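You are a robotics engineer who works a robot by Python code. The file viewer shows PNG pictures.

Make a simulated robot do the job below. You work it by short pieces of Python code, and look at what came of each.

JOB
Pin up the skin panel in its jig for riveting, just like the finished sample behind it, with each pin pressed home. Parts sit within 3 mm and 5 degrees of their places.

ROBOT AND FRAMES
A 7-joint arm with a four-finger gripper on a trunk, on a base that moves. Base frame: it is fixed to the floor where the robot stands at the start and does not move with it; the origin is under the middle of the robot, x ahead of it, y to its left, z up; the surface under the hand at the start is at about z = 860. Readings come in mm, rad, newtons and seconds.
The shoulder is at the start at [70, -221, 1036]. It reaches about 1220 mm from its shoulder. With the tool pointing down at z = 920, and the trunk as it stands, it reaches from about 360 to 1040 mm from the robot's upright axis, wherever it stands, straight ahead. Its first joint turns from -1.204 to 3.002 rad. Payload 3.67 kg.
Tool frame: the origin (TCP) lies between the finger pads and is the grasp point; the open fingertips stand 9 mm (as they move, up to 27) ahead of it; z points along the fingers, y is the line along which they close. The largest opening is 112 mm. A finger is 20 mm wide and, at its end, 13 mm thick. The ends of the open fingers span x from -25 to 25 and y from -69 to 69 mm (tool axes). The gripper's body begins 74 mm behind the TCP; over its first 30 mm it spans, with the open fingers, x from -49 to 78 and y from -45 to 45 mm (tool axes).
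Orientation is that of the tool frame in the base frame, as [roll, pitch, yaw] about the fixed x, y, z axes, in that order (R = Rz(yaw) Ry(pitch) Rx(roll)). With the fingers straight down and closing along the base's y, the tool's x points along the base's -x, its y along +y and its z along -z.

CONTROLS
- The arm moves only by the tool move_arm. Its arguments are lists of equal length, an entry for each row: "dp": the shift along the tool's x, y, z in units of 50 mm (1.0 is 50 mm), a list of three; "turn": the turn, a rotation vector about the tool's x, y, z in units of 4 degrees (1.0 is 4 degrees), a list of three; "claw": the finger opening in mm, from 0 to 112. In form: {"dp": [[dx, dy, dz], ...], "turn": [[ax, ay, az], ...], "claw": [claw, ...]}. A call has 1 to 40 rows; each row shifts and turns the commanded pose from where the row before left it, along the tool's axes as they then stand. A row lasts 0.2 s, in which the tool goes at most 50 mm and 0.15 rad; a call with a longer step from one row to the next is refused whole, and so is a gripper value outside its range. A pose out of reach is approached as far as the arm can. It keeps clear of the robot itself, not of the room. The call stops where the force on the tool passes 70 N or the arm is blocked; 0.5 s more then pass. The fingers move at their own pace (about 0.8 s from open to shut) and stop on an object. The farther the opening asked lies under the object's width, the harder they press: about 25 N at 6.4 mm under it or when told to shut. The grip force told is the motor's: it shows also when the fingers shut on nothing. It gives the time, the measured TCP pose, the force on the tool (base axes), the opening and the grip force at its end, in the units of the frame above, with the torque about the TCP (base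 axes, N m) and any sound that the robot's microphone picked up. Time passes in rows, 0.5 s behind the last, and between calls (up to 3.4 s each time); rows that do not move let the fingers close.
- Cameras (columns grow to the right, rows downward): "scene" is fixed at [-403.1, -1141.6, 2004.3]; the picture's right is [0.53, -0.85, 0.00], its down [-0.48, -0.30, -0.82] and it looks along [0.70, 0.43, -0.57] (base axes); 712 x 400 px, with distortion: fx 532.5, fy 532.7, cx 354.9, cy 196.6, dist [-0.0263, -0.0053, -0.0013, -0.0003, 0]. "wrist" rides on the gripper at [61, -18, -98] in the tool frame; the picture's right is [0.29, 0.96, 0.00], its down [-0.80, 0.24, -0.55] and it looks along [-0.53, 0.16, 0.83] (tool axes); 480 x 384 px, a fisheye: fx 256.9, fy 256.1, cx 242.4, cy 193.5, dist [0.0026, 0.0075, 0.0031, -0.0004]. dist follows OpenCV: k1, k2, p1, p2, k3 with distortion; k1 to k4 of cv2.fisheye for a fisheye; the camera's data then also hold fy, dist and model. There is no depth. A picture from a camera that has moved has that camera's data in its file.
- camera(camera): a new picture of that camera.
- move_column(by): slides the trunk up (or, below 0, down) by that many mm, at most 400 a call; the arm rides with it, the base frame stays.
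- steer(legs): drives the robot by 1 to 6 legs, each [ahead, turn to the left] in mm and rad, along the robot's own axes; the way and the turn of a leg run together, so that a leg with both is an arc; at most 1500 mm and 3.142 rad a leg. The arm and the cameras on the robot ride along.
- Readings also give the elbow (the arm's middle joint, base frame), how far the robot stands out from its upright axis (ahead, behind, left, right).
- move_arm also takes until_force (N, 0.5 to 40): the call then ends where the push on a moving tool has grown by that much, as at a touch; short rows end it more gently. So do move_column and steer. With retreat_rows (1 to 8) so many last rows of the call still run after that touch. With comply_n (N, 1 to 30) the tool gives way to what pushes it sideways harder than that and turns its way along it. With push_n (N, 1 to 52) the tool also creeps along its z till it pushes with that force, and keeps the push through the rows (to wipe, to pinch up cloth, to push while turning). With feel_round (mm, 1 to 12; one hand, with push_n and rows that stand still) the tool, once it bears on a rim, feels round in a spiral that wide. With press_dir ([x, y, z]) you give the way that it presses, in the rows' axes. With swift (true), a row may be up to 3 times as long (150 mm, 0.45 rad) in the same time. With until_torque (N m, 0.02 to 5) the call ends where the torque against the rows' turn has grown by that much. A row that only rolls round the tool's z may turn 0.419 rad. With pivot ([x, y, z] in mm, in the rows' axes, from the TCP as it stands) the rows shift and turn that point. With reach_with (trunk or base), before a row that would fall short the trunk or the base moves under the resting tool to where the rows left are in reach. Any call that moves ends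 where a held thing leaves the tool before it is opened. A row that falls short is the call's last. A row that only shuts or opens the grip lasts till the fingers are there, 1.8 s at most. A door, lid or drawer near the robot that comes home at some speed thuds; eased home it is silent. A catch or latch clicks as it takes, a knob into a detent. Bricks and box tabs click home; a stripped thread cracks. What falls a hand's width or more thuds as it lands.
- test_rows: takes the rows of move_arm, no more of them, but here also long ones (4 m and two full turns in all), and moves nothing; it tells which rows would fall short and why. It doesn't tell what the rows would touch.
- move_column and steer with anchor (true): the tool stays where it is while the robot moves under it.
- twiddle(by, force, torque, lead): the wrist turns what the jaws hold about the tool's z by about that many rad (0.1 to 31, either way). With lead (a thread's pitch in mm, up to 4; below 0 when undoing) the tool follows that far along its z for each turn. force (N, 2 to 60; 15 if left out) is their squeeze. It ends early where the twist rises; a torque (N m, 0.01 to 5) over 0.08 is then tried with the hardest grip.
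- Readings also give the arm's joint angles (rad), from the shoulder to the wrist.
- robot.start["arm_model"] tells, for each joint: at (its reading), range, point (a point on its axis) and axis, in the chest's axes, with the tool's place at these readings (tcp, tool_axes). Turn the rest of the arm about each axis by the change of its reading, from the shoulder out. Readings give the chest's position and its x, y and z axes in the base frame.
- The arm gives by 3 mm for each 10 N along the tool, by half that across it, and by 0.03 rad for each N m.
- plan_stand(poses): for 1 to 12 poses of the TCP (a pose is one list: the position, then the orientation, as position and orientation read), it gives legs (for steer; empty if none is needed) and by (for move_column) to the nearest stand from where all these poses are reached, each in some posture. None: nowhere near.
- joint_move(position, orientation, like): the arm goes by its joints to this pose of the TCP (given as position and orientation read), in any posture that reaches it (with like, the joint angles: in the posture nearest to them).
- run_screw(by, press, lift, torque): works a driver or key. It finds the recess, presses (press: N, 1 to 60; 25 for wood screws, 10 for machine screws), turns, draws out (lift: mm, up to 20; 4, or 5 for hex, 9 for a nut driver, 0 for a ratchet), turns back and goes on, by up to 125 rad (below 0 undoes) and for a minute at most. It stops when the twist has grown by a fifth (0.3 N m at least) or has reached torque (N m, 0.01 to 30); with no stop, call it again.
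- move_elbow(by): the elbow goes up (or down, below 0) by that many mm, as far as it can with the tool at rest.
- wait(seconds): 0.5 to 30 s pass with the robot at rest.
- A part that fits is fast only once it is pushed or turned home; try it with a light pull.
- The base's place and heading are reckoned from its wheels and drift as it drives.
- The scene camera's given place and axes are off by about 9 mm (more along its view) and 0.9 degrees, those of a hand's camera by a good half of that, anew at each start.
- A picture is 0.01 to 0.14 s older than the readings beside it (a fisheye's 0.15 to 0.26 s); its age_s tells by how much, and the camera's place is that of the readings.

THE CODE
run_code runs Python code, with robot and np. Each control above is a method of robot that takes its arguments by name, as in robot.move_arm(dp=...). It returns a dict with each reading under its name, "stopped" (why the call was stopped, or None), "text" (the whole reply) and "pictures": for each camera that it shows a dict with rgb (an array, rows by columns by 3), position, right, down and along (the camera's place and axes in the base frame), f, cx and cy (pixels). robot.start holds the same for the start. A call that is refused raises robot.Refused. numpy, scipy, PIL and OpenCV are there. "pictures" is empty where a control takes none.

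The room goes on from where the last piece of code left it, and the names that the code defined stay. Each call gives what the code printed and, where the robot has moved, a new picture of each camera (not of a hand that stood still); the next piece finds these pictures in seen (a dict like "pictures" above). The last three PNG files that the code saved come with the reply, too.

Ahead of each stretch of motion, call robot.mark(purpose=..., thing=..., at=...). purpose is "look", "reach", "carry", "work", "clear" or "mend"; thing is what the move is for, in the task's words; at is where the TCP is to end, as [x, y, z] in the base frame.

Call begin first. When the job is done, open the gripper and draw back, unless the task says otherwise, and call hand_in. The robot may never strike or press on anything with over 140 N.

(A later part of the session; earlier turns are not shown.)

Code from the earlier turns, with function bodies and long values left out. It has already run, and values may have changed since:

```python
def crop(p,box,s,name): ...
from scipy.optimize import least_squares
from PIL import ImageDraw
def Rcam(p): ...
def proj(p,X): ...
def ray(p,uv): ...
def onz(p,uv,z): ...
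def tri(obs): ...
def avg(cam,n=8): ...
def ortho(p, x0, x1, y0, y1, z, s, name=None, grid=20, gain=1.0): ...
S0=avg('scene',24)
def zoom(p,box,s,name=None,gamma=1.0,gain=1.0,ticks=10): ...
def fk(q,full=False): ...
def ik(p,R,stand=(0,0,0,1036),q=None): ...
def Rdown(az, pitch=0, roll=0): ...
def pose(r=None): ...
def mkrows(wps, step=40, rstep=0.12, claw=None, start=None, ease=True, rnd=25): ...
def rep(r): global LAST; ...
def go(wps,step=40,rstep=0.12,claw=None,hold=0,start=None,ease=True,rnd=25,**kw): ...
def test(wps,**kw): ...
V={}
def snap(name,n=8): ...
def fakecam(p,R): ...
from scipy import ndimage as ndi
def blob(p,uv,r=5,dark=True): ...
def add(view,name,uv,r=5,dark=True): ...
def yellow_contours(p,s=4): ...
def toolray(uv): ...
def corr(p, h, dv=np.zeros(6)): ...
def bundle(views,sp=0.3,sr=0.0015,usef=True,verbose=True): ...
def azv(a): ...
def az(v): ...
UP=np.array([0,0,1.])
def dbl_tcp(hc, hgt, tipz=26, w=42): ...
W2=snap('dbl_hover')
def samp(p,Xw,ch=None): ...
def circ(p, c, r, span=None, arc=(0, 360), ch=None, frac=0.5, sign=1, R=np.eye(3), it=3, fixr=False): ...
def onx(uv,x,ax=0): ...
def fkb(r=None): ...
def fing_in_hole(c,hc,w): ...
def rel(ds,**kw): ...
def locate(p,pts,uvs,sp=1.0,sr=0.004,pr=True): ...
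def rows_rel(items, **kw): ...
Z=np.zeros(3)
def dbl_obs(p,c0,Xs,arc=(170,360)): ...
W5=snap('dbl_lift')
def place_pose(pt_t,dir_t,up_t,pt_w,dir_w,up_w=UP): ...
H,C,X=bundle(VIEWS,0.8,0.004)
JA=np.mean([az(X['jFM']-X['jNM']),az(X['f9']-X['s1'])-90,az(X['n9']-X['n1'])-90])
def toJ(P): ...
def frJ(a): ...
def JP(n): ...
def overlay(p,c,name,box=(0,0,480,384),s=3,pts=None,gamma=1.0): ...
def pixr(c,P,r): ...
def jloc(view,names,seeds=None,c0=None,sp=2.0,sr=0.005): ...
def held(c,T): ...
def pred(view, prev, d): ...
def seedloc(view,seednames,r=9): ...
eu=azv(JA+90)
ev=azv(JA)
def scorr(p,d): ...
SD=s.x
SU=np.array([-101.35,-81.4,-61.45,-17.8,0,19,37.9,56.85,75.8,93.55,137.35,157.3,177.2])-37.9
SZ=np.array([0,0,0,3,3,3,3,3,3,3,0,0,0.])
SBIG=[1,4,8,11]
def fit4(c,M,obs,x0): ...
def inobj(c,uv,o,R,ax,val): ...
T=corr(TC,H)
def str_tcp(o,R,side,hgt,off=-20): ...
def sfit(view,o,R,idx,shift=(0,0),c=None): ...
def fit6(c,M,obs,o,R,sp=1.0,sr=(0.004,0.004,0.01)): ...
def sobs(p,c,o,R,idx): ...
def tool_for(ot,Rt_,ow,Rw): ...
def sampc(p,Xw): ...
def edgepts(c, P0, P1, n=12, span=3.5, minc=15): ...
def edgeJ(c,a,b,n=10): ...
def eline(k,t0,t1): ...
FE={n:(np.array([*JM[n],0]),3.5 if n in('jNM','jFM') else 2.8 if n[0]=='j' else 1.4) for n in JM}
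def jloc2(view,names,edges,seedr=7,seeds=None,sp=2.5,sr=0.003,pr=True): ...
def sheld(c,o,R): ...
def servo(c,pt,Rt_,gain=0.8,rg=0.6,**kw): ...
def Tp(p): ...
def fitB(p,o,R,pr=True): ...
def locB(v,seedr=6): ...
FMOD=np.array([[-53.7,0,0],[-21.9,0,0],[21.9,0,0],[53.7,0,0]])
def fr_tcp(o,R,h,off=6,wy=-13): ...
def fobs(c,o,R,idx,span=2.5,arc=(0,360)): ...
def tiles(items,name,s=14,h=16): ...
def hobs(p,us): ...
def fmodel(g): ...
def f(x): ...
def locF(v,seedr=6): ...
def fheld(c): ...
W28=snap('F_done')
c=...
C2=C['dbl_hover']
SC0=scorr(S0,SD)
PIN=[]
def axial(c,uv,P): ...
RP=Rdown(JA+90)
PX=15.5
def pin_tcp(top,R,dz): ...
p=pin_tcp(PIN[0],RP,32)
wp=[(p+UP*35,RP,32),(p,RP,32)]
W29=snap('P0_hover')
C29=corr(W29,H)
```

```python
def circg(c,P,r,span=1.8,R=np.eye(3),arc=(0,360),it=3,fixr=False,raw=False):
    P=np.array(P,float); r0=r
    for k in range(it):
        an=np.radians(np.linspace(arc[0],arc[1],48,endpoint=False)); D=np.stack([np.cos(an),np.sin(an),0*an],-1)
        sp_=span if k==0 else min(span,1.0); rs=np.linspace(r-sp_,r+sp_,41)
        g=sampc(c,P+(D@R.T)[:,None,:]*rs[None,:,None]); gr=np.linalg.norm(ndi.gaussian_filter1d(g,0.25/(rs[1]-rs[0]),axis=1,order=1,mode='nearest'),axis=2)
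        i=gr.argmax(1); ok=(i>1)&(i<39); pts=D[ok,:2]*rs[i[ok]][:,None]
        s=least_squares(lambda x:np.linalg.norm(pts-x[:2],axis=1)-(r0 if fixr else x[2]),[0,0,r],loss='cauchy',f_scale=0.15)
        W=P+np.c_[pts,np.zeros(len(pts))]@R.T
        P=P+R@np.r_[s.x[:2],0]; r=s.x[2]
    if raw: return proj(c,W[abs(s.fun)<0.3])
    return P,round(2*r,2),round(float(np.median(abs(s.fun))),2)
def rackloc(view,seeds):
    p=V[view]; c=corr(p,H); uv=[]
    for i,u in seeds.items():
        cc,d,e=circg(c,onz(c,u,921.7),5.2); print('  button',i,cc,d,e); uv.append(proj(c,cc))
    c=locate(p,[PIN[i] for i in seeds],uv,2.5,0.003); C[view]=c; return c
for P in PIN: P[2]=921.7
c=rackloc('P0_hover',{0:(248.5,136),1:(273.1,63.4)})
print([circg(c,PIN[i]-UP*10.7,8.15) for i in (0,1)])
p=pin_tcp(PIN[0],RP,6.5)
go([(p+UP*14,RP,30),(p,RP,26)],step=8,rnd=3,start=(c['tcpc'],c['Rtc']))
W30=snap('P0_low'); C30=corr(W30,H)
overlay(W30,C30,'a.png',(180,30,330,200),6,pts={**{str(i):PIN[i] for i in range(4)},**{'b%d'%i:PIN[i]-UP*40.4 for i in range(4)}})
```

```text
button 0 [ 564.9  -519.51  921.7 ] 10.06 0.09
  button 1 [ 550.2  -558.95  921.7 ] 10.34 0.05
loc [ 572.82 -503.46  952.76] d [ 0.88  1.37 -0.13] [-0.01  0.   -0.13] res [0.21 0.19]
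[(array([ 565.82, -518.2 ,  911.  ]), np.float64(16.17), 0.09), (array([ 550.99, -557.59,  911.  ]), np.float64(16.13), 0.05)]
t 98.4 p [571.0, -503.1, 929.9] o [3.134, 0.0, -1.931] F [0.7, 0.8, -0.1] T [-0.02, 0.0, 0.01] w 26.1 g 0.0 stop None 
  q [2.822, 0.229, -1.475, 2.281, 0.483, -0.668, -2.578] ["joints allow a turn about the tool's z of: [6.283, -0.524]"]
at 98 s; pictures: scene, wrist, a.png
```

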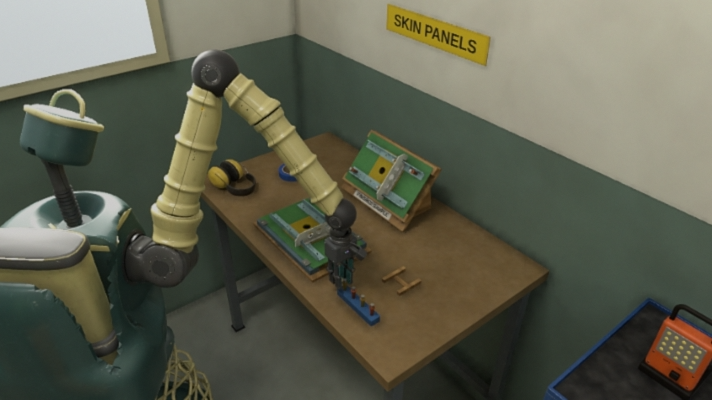

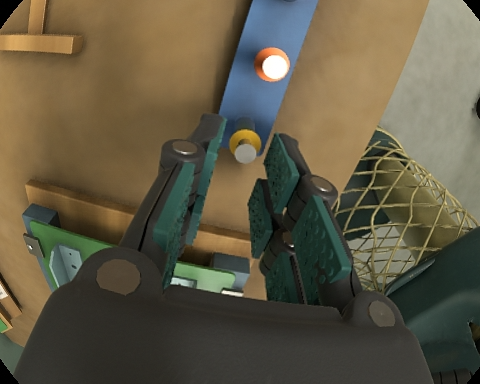

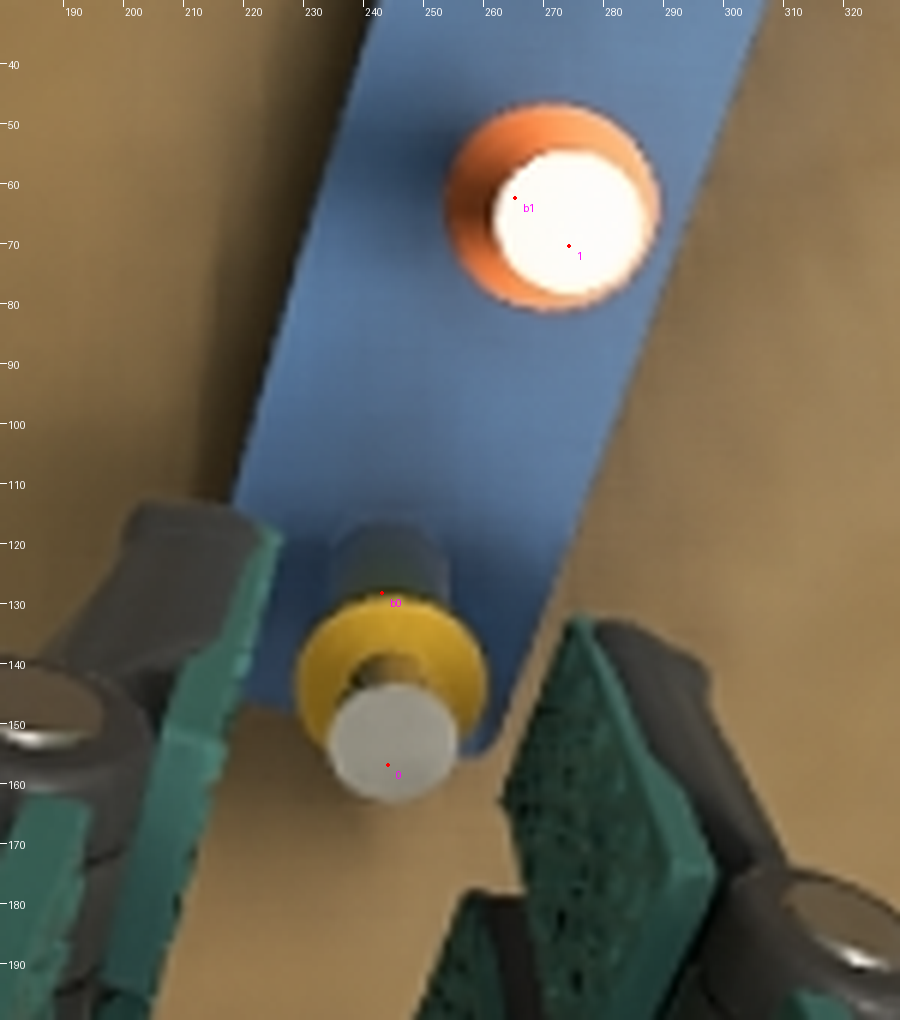

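```python
c=rackloc('P0_low',{0:(245,153.2),1:(274.3,66.5)})
pt=c['Rtc'].T@(PIN[0]-c['tcpc']); ax0=c['Rtc'].T@UP; print(pt,ax0)
rows_rel([(c['Rtc']@[0,pt[1]*0.8,0],22),(Z,0),(Z,0)])
W31=snap('P0_grip')
robot.mark(purpose='carry',thing='first brass pin',at=frJ([53.7,15.5,56]).tolist())
rel([UP*32],step=4,until_force=12)
W32=snap('P0_lift')
tiles([(W30,(245,135)),(W31,(245,135)),(W32,(245,135))],'a.png',6,40)
zoom(avg('scene'),(320,245,390,330),12,'b.png',0.8,1.4)
```

```text
button 0 [ 565.32 -520.09  921.7 ] 10.03 0.05
  button 1 [ 550.64 -558.96  921.7 ] 10.43 0.12
loc [ 570.88 -502.64  929.06] d [0.49 1.29 1.24] [-0.01  0.   -0.06] res [0.09 0.08]
[16.36 -0.82  7.36] [ 0.    0.01 -1.  ]
t 99.7 p [571.5, -504.8, 928.0] o [3.134, 0.0, -1.931] F [-1.2, 0.4, 1.0] T [0.02, 0.02, 0.01] w 16.1 g 24.6 stop None 
  q [2.82, 0.229, -1.473, 2.278, 0.482, -0.67, -2.574] ['mean force: [-0.18, 0.43, 0.44]', "joints allow a turn about the tool's z of: [6.283, -0.524]"]
t 101.9 p [570.2, -504.0, 958.2] o [3.134, 0.0, -1.931] F [-0.5, 0.1, -0.3] T [-0.02, 0.02, 0.0] w 16.1 g 24.9 stop None 
  q [2.819, 0.178, -1.499, 2.26, 0.461, -0.742, -2.56] ["joints allow a turn about the tool's z of: [6.283, -0.524]"]
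at 102 s; pictures: scene, wrist, a.png, b.png
```

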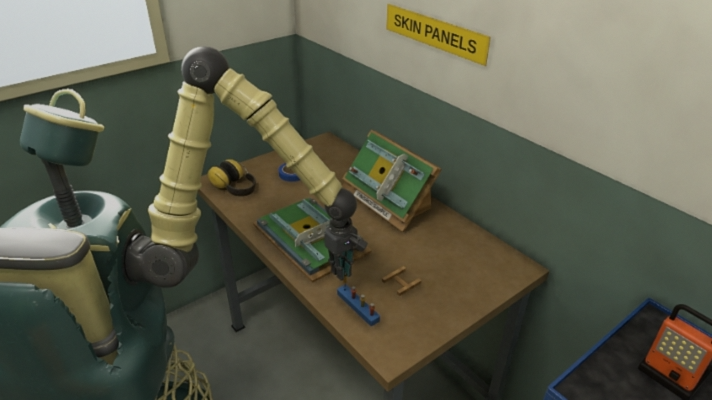

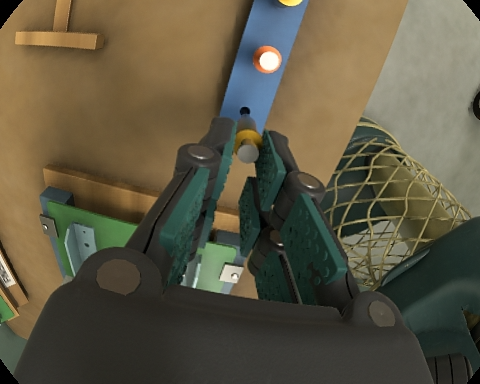

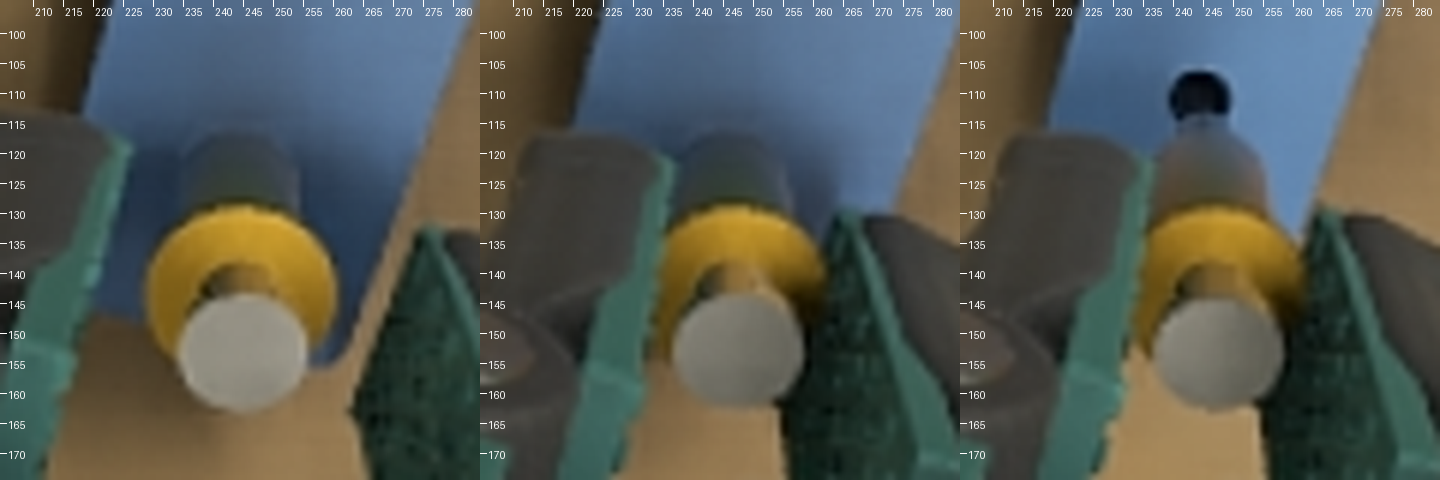

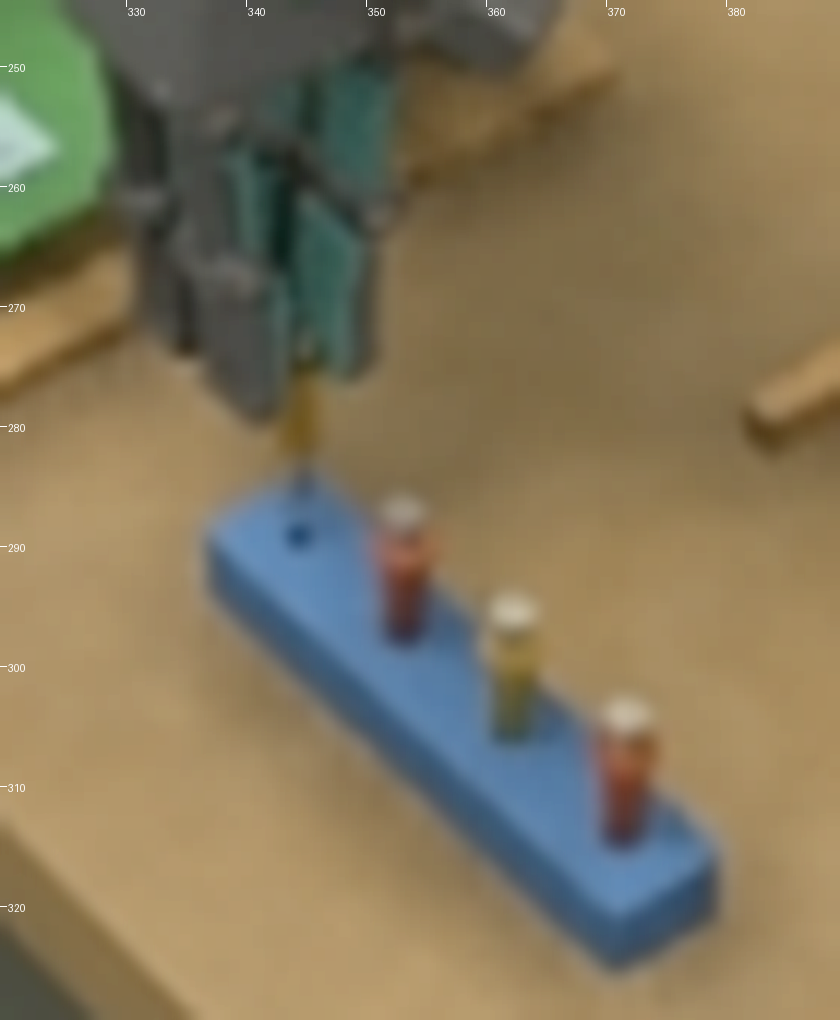

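```python
def pin_inhand(p,zt,seed=(247.5,153.2),pr=True):
    c=Tp(p); cc,d,e=circg(c,onx(seed,zt,2),5.1)
    c2,d2,e2=circg(c,cc+[0,0,10.7],8.1,arc=(-50,60),fixr=True)
    if pr: print('  pin top',cc,d,e,'collar',c2,e2)
    return cc
c=rackloc('P0_grip',{0:(247.5,153.2),1:(276.5,66.5)})
pt=c['Rtc'].T@(PIN[0]-c['tcpc']); ax0=c['Rtc'].T@UP; print(pt,ax0.round(4).tolist())
pin_inhand(W31,pt[2]); ptop=pin_inhand(W32,pt[2])
def pin_pose(hole,h): return place_pose(ptop-ax0*40.4,np.array([-1.,0,0]),ax0,frJ(hole)+UP*h,eu)
hFM=np.array([53.6,-0.3,9])
p,R=pin_pose(hFM,26); p0=pose()[0]
wp=[(np.r_[p0[:2]+0.2*(p[:2]-p0[:2]),1005],R),(np.r_[p[:2]-50*eu[:2]-20*ev[:2],1032],R),(np.r_[p[:2],1032],R),(p,R)]
test(wp,step=30)
go(wp,step=28,rnd=10,hold=1)
W33=snap('P0_over')
overlay(W33,corr(W33,H),'a.png',pts={n:frJ(FE[n][0]) for n in FE if n[0] in 'FNd'})
```

```text
button 0 [ 564.55 -520.18  921.7 ] 10.18 0.06
  button 1 [ 549.7 -559.1  921.7] 10.44 0.09
loc [ 572.14 -503.05  929.99] d [1.29 1.5  0.94] [ 0.   -0.    0.02] res [0.02 0.02]
[16.41  0.53  8.32] [0.0012, 0.007, -1.0]
  pin top [16.41  0.52  8.32] 10.25 0.1 collar [16.54  0.33 19.02] 0.1
  pin top [16.18  0.6   8.32] 10.14 0.06 collar [16.4   0.37 19.02] 0.09
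13 every row is in reach
t 105.1 p [777.3, -315.5, 980.3] o [3.132, 0.002, -1.932] F [-0.2, 0.1, -0.2] T [-0.03, 0.01, 0.01] w 16.1 g 24.8 stop None 
  q [2.553, -0.07, -1.124, 2.114, 0.702, -0.948, -2.215] ["joints allow a turn about the tool's z of: [5.76, -1.396]"]
at 105 s; pictures: scene, wrist, a.png
```

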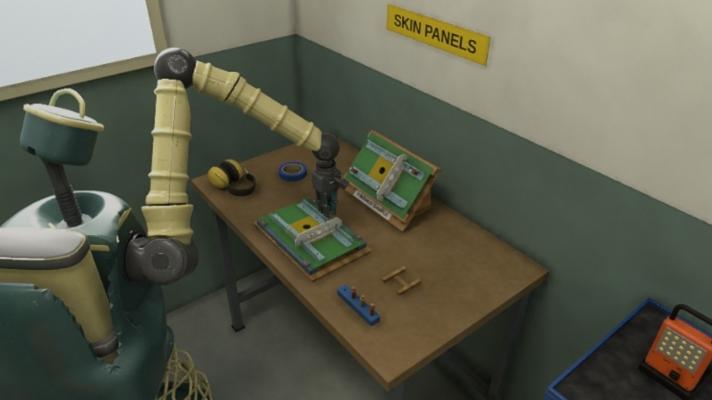

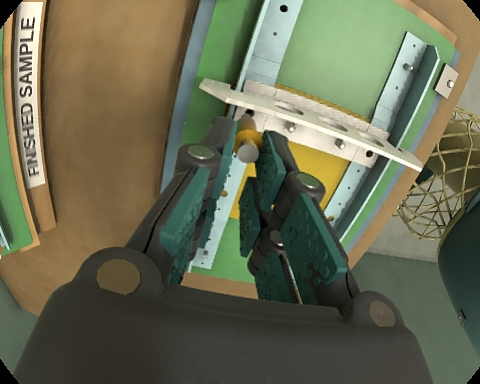

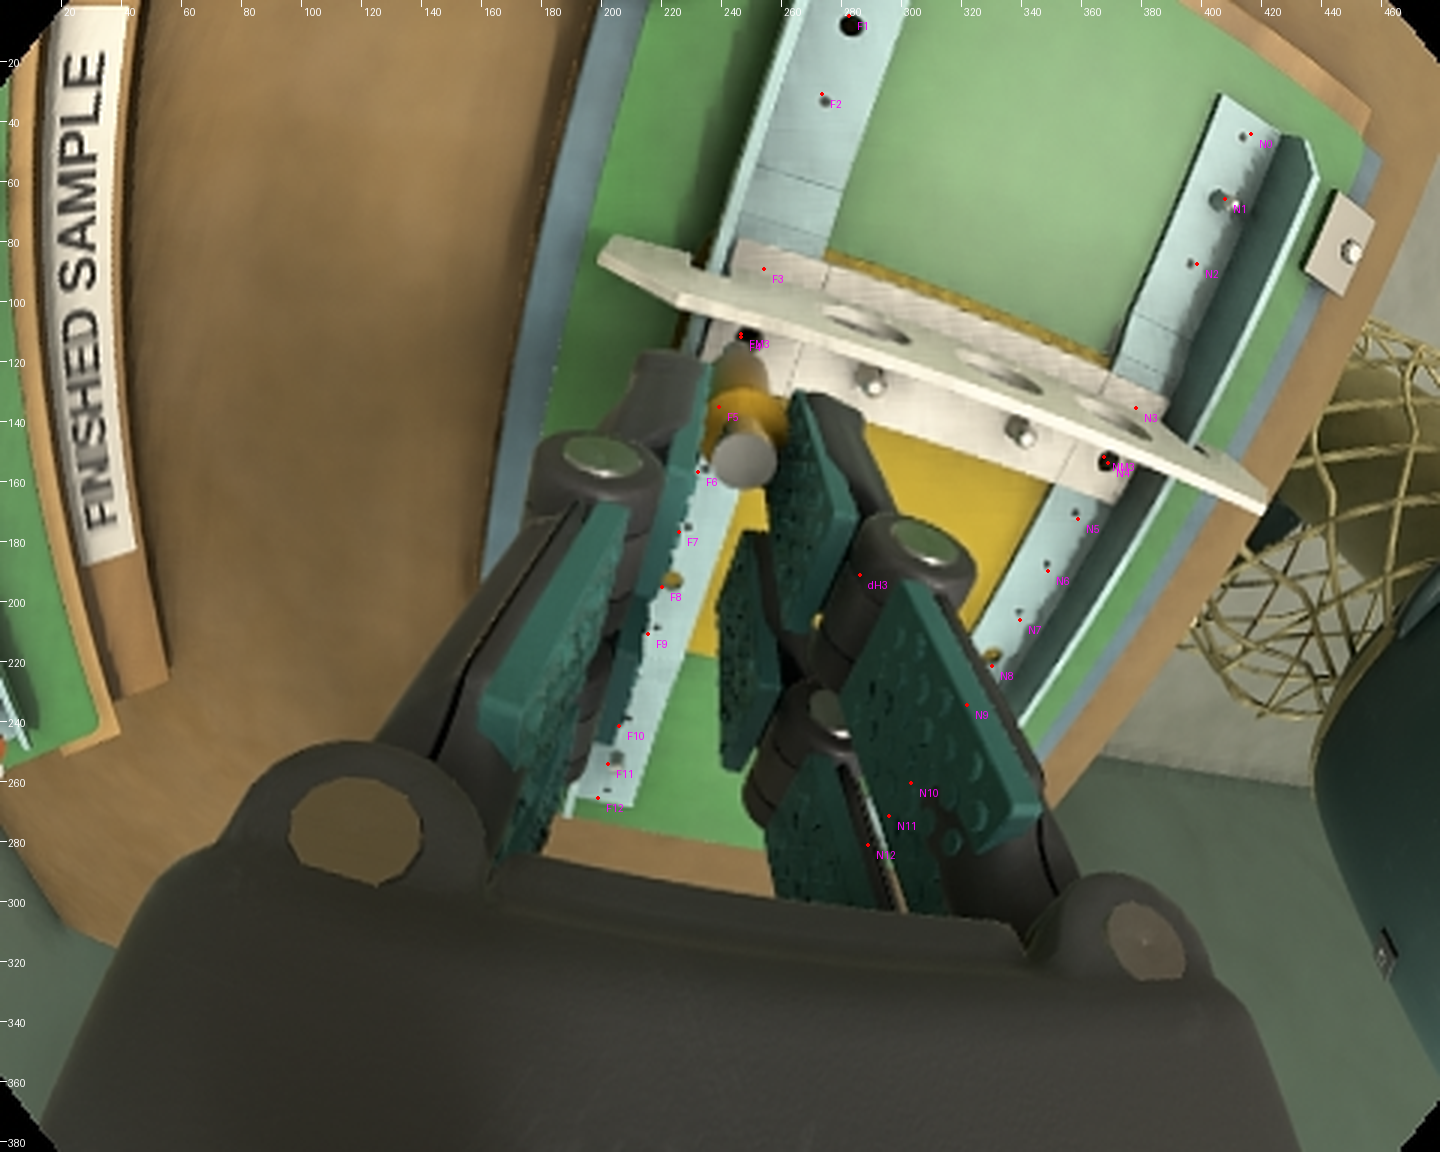

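```python
for i in range(13): FE['F%d'%i]=(np.array([53.38+(SU[i]+119.3)*0.6/238.6,SU[i]+37.9-0.12,3+SZ[i]]),3.2 if i in SBIG else 1.3)
FE['NM9']=(np.array([-53.83,-0.14,9]),3.5)
def autoseed(view,names,c0=None):
    # search the hand's shift that puts the named holes on dark spots
    p=V[view]; c=c0 or corr(p,H); g=np.log(p['rgb'].astype(float)@[.3,.55,.15]+10)
    dog=np.clip(ndi.grey_closing(g,size=(9,9))-g,0,0.6); dog=ndi.gaussian_filter(dog,1.0)-ndi.gaussian_filter(dog,3.5)
    P=np.array([frJ(FE[n][0]) for n in names]); a=np.arange(-4.5,4.6,0.5)
    G=np.stack(np.meshgrid(a,a,np.arange(-8,8.1,1)),-1).reshape(-1,3)
    uv=proj(c,P[None]-G[:,None]); sc=np.minimum(ndi.map_coordinates(dog,[uv[...,1],uv[...,0]],order=1),0.15).sum(1); k=sc.argmax()
    return {n:uv[k,i] for i,n in enumerate(names) if 4<uv[k,i,0]<475 and 4<uv[k,i,1]<378}
def locP(view,names,edges):
    sd=autoseed(view,names); return jloc2(view,list(sd),edges,seeds=sd)
NP0=['F2','F7','F9','N0','N2','N5','N6']; EP0=[('sF',-60,-35),('sR',-75,-35)]
c=locP('P0_over',NP0,EP0)
pin_inhand(W33,ptop[2])
def pheld(c): return held(c,{'shoulder':ptop-ax0*40.4,'tip':ptop-ax0*56})
print(pheld(c))
def pin_overlay(p,name,L=16,r=2.8,box=(225,100,270,170)):
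    s=14; I=zoom(p,box,s,None,gamma=0.8,ticks=5); D=ImageDraw.Draw(I); an=np.linspace(0,2*np.pi,25)[:-1]
    for h,rr,col in ((0,5.15,'red'),(10.7,8.1,'red'),(40.4,5.5,'lime'),(40.4+L,r,'cyan')):
        for u,v in (proj(T,ptop-ax0*h+rr*np.stack([np.cos(an),np.sin(an),0*an],-1))-box[:2]+.5)*s: D.ellipse([u-1,v-1,u+1,v+1],fill=col)
    I.save(name)
pin_overlay(W33,'a.png'); pin_overlay(W32,'b.png')
```

```text
loc [ 778.11 -317.21  984.13] d [ 1.64 -1.68  5.54] [-0.01  0.   -0.24] pts [0.08 3.43 0.08 0.13 0.13 0.07 0.07] edges [('sF', 12, 0.07, -0.06), ('sR', 12, 0.07, -0.01)]
  pin top [16.29  0.59  8.32] 10.17 0.1 collar [16.48  0.4  19.02] 0.11
{'shoulder': array([56.7 , -0.28, 41.72]), 'tip': array([56.68, -0.25, 26.12])}
at 105 s; pictures: a.png, b.png
```

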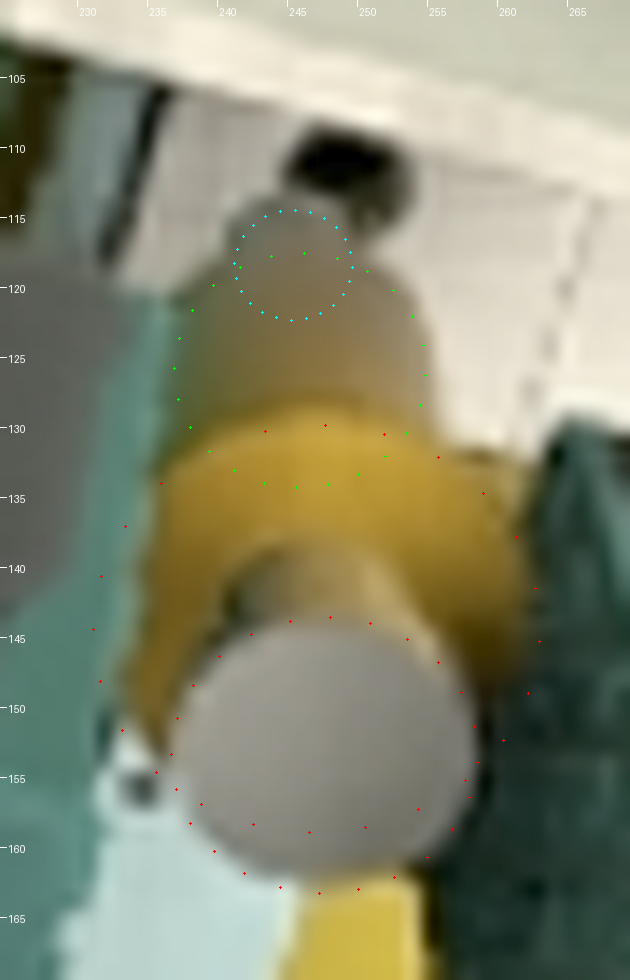

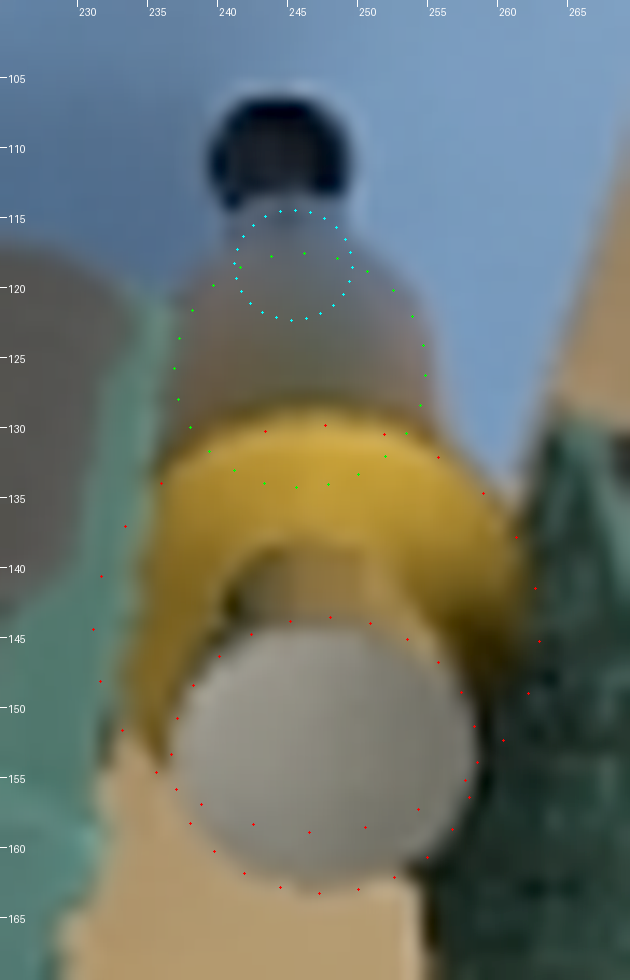

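```python
NP0=['F2','F9','N0','N2','N5','N6']
servo(c,*pin_pose(hFM,21),gain=0.9,rg=0.6,step=2.5,until_force=3)
snap('P0_over2'); c=locP('P0_over2',NP0,EP0); pin_inhand(V['P0_over2'],ptop[2]); print(pheld(c)); pin_overlay(V['P0_over2'],'a.png')
```

```text
t 106.7 p [773.6, -314.8, 969.2] o [3.137, -0.003, -1.93] F [-0.6, 0.4, -0.4] T [0.02, 0.0, -0.03] w 16.1 g 24.8 stop None 
  q [2.553, -0.063, -1.11, 2.133, 0.712, -0.913, -2.222] ["joints allow a turn about the tool's z of: [5.76, -1.396]"]
loc [ 774.88 -315.61  969.59] d [ 1.16 -0.13  1.6 ] [ 0.05 -0.19 -0.22] pts [0.12 3.48 0.09 0.16 0.07 0.08] edges [('sF', 12, 0.05, -0.08), ('sR', 12, 0.09, -0.03)]
  pin top [16.27  0.59  8.32] 10.18 0.05 collar [16.53  0.51 19.02] 0.17
{'shoulder': array([53.55, -0.04, 27.22]), 'tip': array([53.67, -0.05, 11.62])}
at 107 s; pictures: scene, wrist, a.png
```

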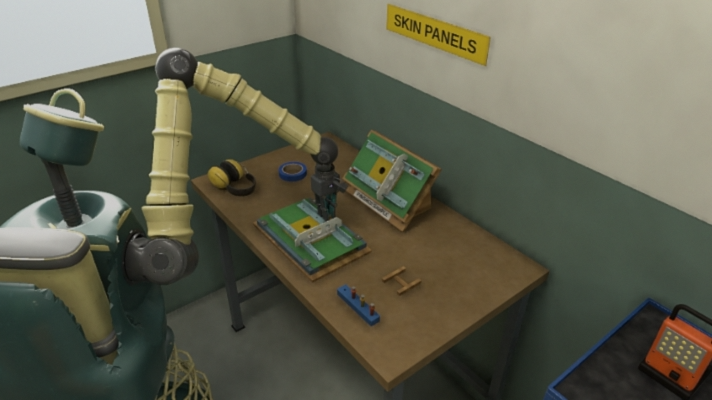

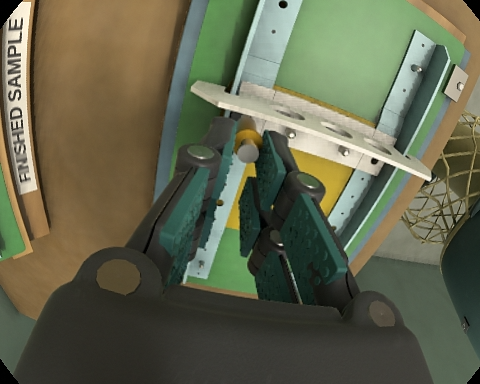

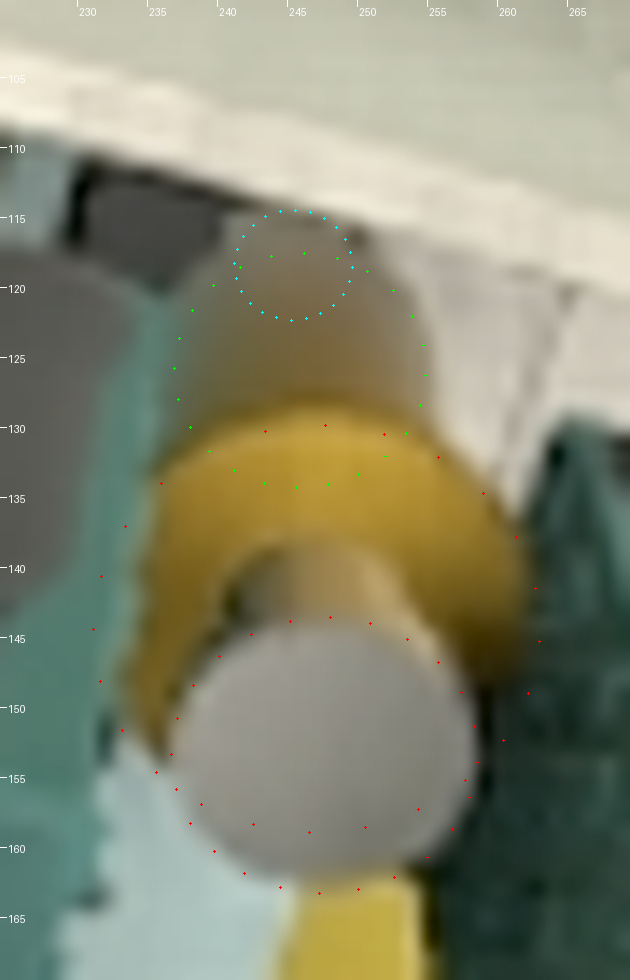

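```python
NP0=['F2','F12','N0','N2','N5','N6']
robot.mark(purpose='work',thing='first brass pin',at=pin_pose(hFM,0)[0].tolist())
rel([-UP*21],step=2,ease=False,until_force=6)
snap('P0_in'); c=locP('P0_in',NP0,EP0); pin_inhand(V['P0_in'],ptop[2]); print(pheld(c)); pin_overlay(V['P0_in'],'a.png')
```

```text
t 109.0 p [772.5, -314.6, 956.0] o [3.14, -0.003, -1.932] F [-0.7, -0.5, -0.8] T [0.01, 0.03, -0.03] w 15.4 g 24.5 stop stopped in row 9: the force on the tool changed by as much as was asked; the commanded pose now lies on the row's line, as far along as the tool got 
  q [2.55, -0.049, -1.096, 2.14, 0.719, -0.89, -2.227] ["joints allow a turn about the tool's z of: [5.76, -1.396]", "stopped in row 9: the force on the tool changed by as much as was asked; the commanded pose now lies on the row's line, as far along as the tool got"]
loc [ 774.14 -316.23  956.67] d [-0.07 -1.41  0.35] [ 0.05 -0.02 -0.26] pts [0.26 0.19 0.16 0.09 0.12 0.23] edges [('sF', 12, 0.05, -0.07), ('sR', 12, 0.08, -0.06)]
  pin top [16.86  0.47  8.32] 10.36 0.06 collar [16.89  0.59 19.02] 0.11
{'shoulder': array([52.91, -0.92, 14.31]), 'tip': array([52.98, -0.94, -1.29])}
at 109 s; pictures: scene, wrist, a.png
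```

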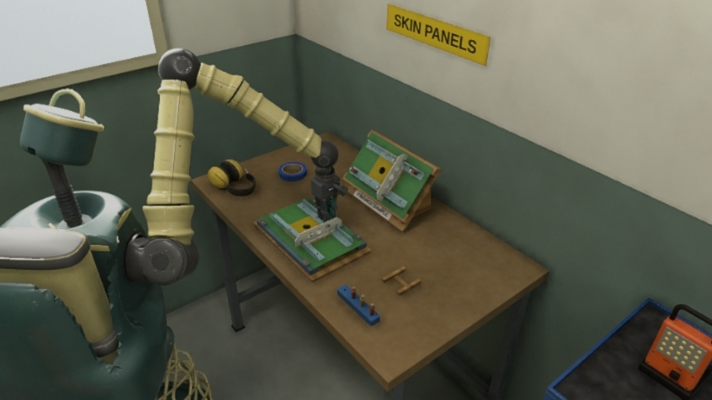

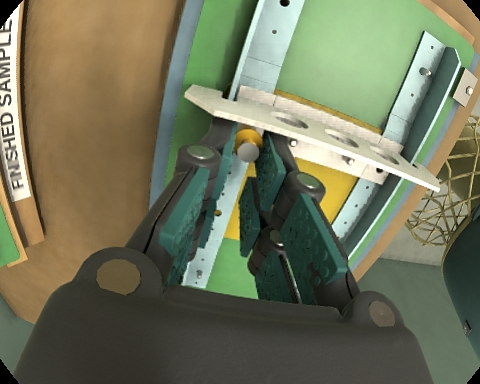

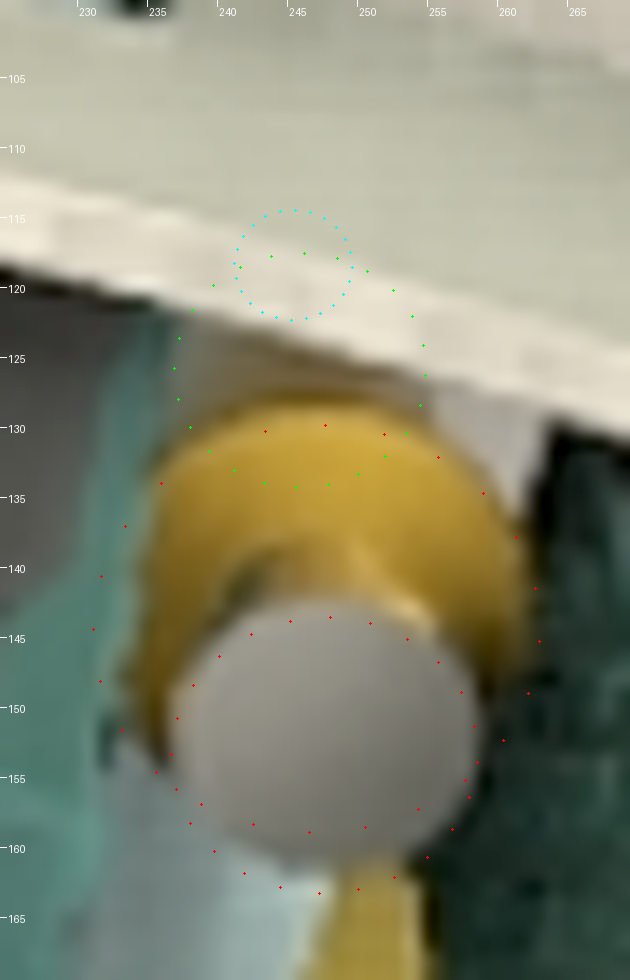

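```python
rel([ev*0.6+eu*0.7,-UP*14],step=1.5,rnd=0.2,ease=False,until_force=25)
snap('P0_in2'); c=locP('P0_in2',NP0,EP0); pin_inhand(V['P0_in2'],ptop[2]); print(pheld(c)); pin_overlay(V['P0_in2'],'a.png')
```

```text
t 111.1 p [774.1, -313.9, 951.8] o [-3.141, -0.012, -1.931] F [0.4, 0.2, 15.6] T [-0.24, 0.09, -0.02] w 15.4 g 24.7 stop None 
  q [2.543, -0.045, -1.086, 2.143, 0.723, -0.869, -2.224] ["joints allow a turn about the tool's z of: [5.76, -1.396]", 'heard: snap']
loc [ 774.65 -314.73  949.45] d [ 0.41 -0.44 -0.89] [-0.08  0.13 -0.2 ] pts [0.29 0.79 0.25 0.16 0.35 0.3 ] edges [('sF', 12, 0.05, -0.38), ('sR', 11, 0.06, -0.09)]
  pin top [16.57  0.45  8.32] 10.38 0.1 collar [16.55  0.35 19.02] 0.1
{'shoulder': array([52.95,  0.18,  7.25]), 'tip': array([53.04, -0.01, -8.34])}
at 111 s; pictures: scene, wrist, a.png
```

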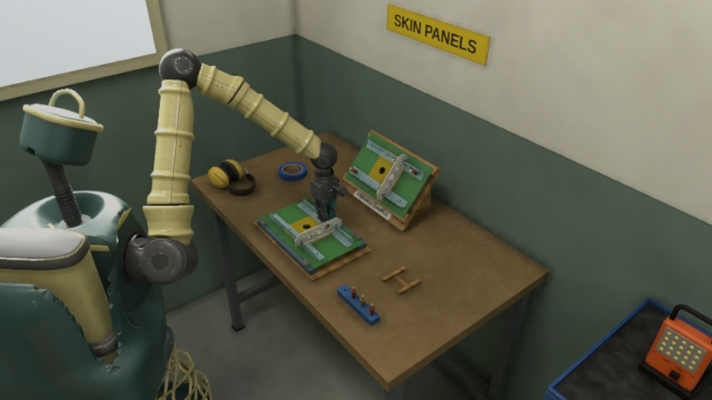

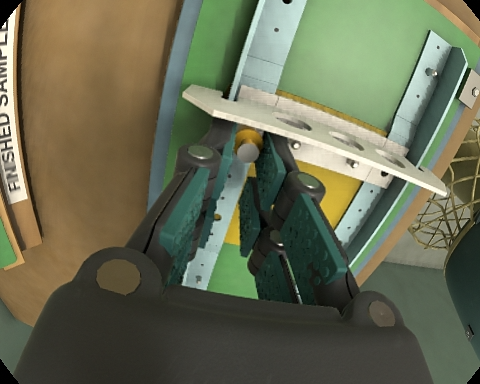

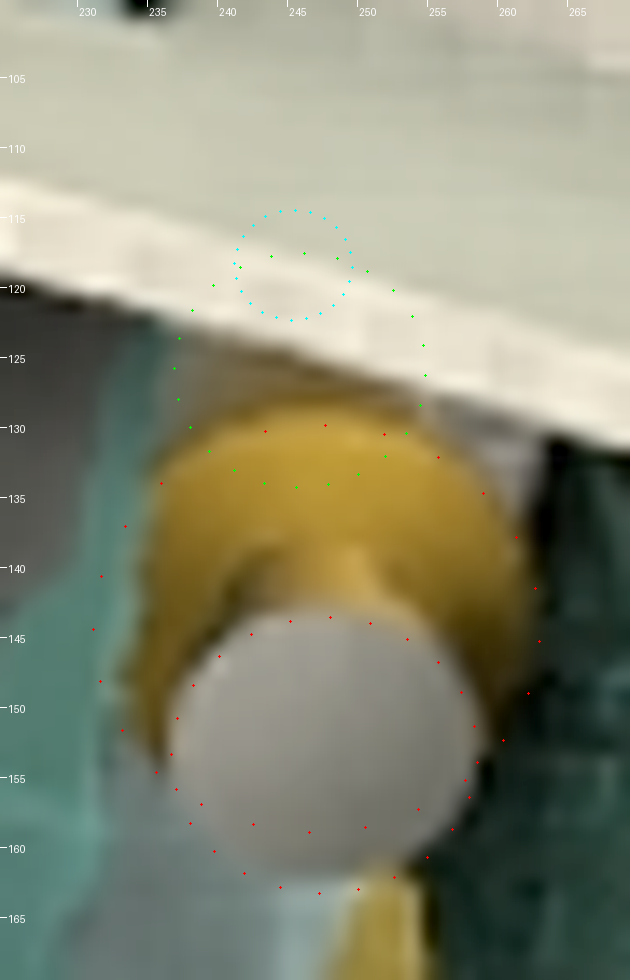

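```python
rel([UP*7.5],step=2.5,ease=False,hold=2)
snap('P0_pull'); c=locP('P0_pull',NP0,EP0); print(pheld(c))
```

```text
t 112.2 p [774.3, -314.2, 951.9] o [3.138, -0.005, -1.931] F [-0.6, 0.7, 1.5] T [-0.04, 0.04, -0.04] w 15.4 g 25.0 stop None 
  q [2.548, -0.042, -1.084, 2.142, 0.719, -0.873, -2.222] ['mean force: [-0.44, 1.25, 0.89]', "joints allow a turn about the tool's z of: [5.76, -1.396]"]
loc [ 774.89 -314.92  949.84] d [ 0.59 -0.55  0.19] [-0.03  0.02 -0.33] pts [0.23 2.07 0.14 0.19 0.13 0.12] edges [('sF', 12, 0.06, -0.24), ('sR', 11, 0.06, -0.01)]
{'shoulder': array([53.13,  0.36,  7.56]), 'tip': array([53.19,  0.27, -8.04])}
at 112 s; pictures: scene, wrist
```

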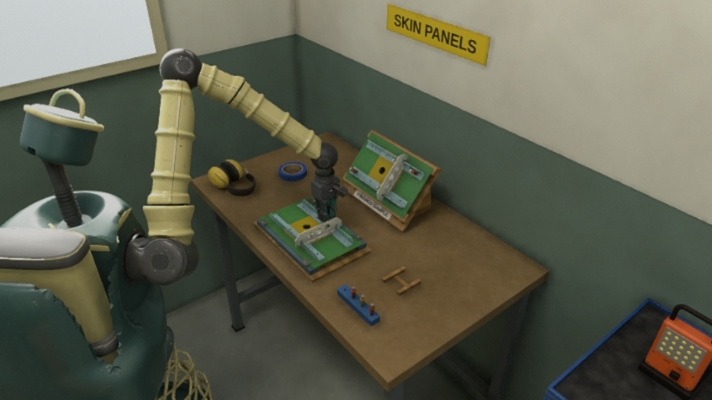

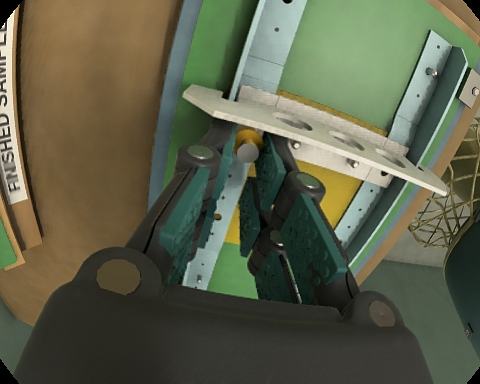

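```python
rel([UP*3.5],step=1.2,ease=False,hold=2)
snap('P0_pull'); c=locP('P0_pull',NP0,EP0); print(pheld(c))
```

```text
t 113.3 p [773.5, -314.3, 950.3] o [3.133, -0.001, -1.933] F [-0.8, 1.3, -6.7] T [0.17, 0.0, -0.04] w 15.4 g 25.5 stop None 
  q [2.553, -0.038, -1.084, 2.142, 0.717, -0.878, -2.222] ['mean force: [-0.4, 2.15, -6.91]', "joints allow a turn about the tool's z of: [5.76, -1.396]"]
loc [ 774.8  -315.4   949.97] d [ 0.41 -1.48 -0.44] [-0.   -0.03 -0.26] pts [0.23 3.29 0.19 0.17 0.06 0.23] edges [('sF', 12, 0.06, -0.26), ('sR', 11, 0.04, -0.08)]
{'shoulder': array([53.15,  0.32,  7.54]), 'tip': array([53.18,  0.37, -8.06])}
at 113 s; pictures: scene, wrist
```

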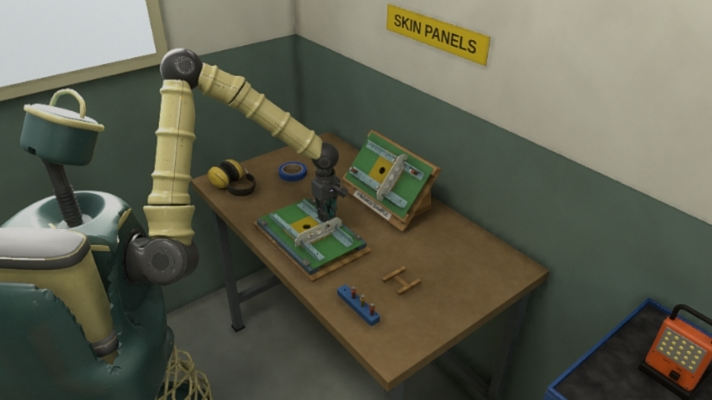

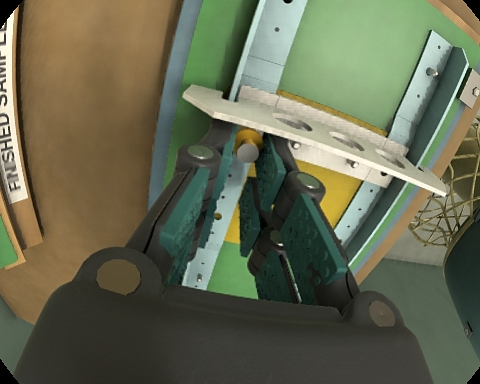

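```python
robot.mark(purpose='clear',thing='first brass pin',at=(pose()[0]+UP*50).tolist())
rows_rel([(-UP*1.5,28),(Z,28),(UP*10,30),(UP*20,32),(UP*20,32)])
W34=snap('P0_done'); c=locP('P0_done',['F2','F7','F9','F10','N0','N2','N5'],EP0)
print([ (toJ(a),d,e) for a,d,e in [circg(c,frJ([53.6,-0.3,49]),5.15,span=2.2),circg(c,frJ([53.6,-0.3,38.3]),8.1,span=2.2)]])
zoom(W34,(180,60,340,200),7,'b.png')
p=pin_tcp(PIN[1],RP,32)
robot.mark(purpose='reach',thing='first copper pin',at=pin_tcp(PIN[1],RP,8).tolist())
go([(p+UP*40,RP,32),(p,RP,32)],step=40,hold=1)
W35=snap('P1_hover'); C35=corr(W35,H)
overlay(W35,C35,'a.png',(180,0,330,200),5,pts={**{str(i):PIN[i] for i in range(4)},**{'b%d'%i:PIN[i]-UP*40.4 for i in range(4)}})
```

```text
t 114.8 p [772.8, -313.7, 1001.3] o [3.142, -0.004, -1.933] F [0.3, -0.5, -0.4] T [0.01, 0.0, 0.01] w 32.6 g 0.1 stop None 
  q [2.58, -0.094, -1.138, 2.108, 0.672, -0.972, -2.192] ["joints allow a turn about the tool's z of: [5.76, -1.396]"]
loc [ 773.74 -315.52  999.28] d [-0.59 -1.74 -2.86] [ 0.07 -0.13 -0.31] pts [0.14 0.05 0.09 0.13 0.13 0.06 0.13] edges [('sF', 12, 0.06, -0.1), ('sR', 12, 0.13, -0.04)]
[(array([53.66, -0.59, 49.  ]), np.float64(10.1), 0.14), (array([53.63, -0.4 , 38.3 ]), np.float64(15.95), 0.15)]
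t 117.3 p [556.9, -541.5, 955.3] o [3.137, 0.002, -1.932] F [1.8, -0.4, 0.6] T [0.02, 0.01, 0.01] w 32.6 g 0.1 stop None 
  q [2.847, 0.241, -1.555, 2.215, 0.442, -0.737, -2.604] ["joints allow a turn about the tool's z of: [6.283, -0.524]"]
at 117 s; pictures: scene, wrist, b.png, a.png
```

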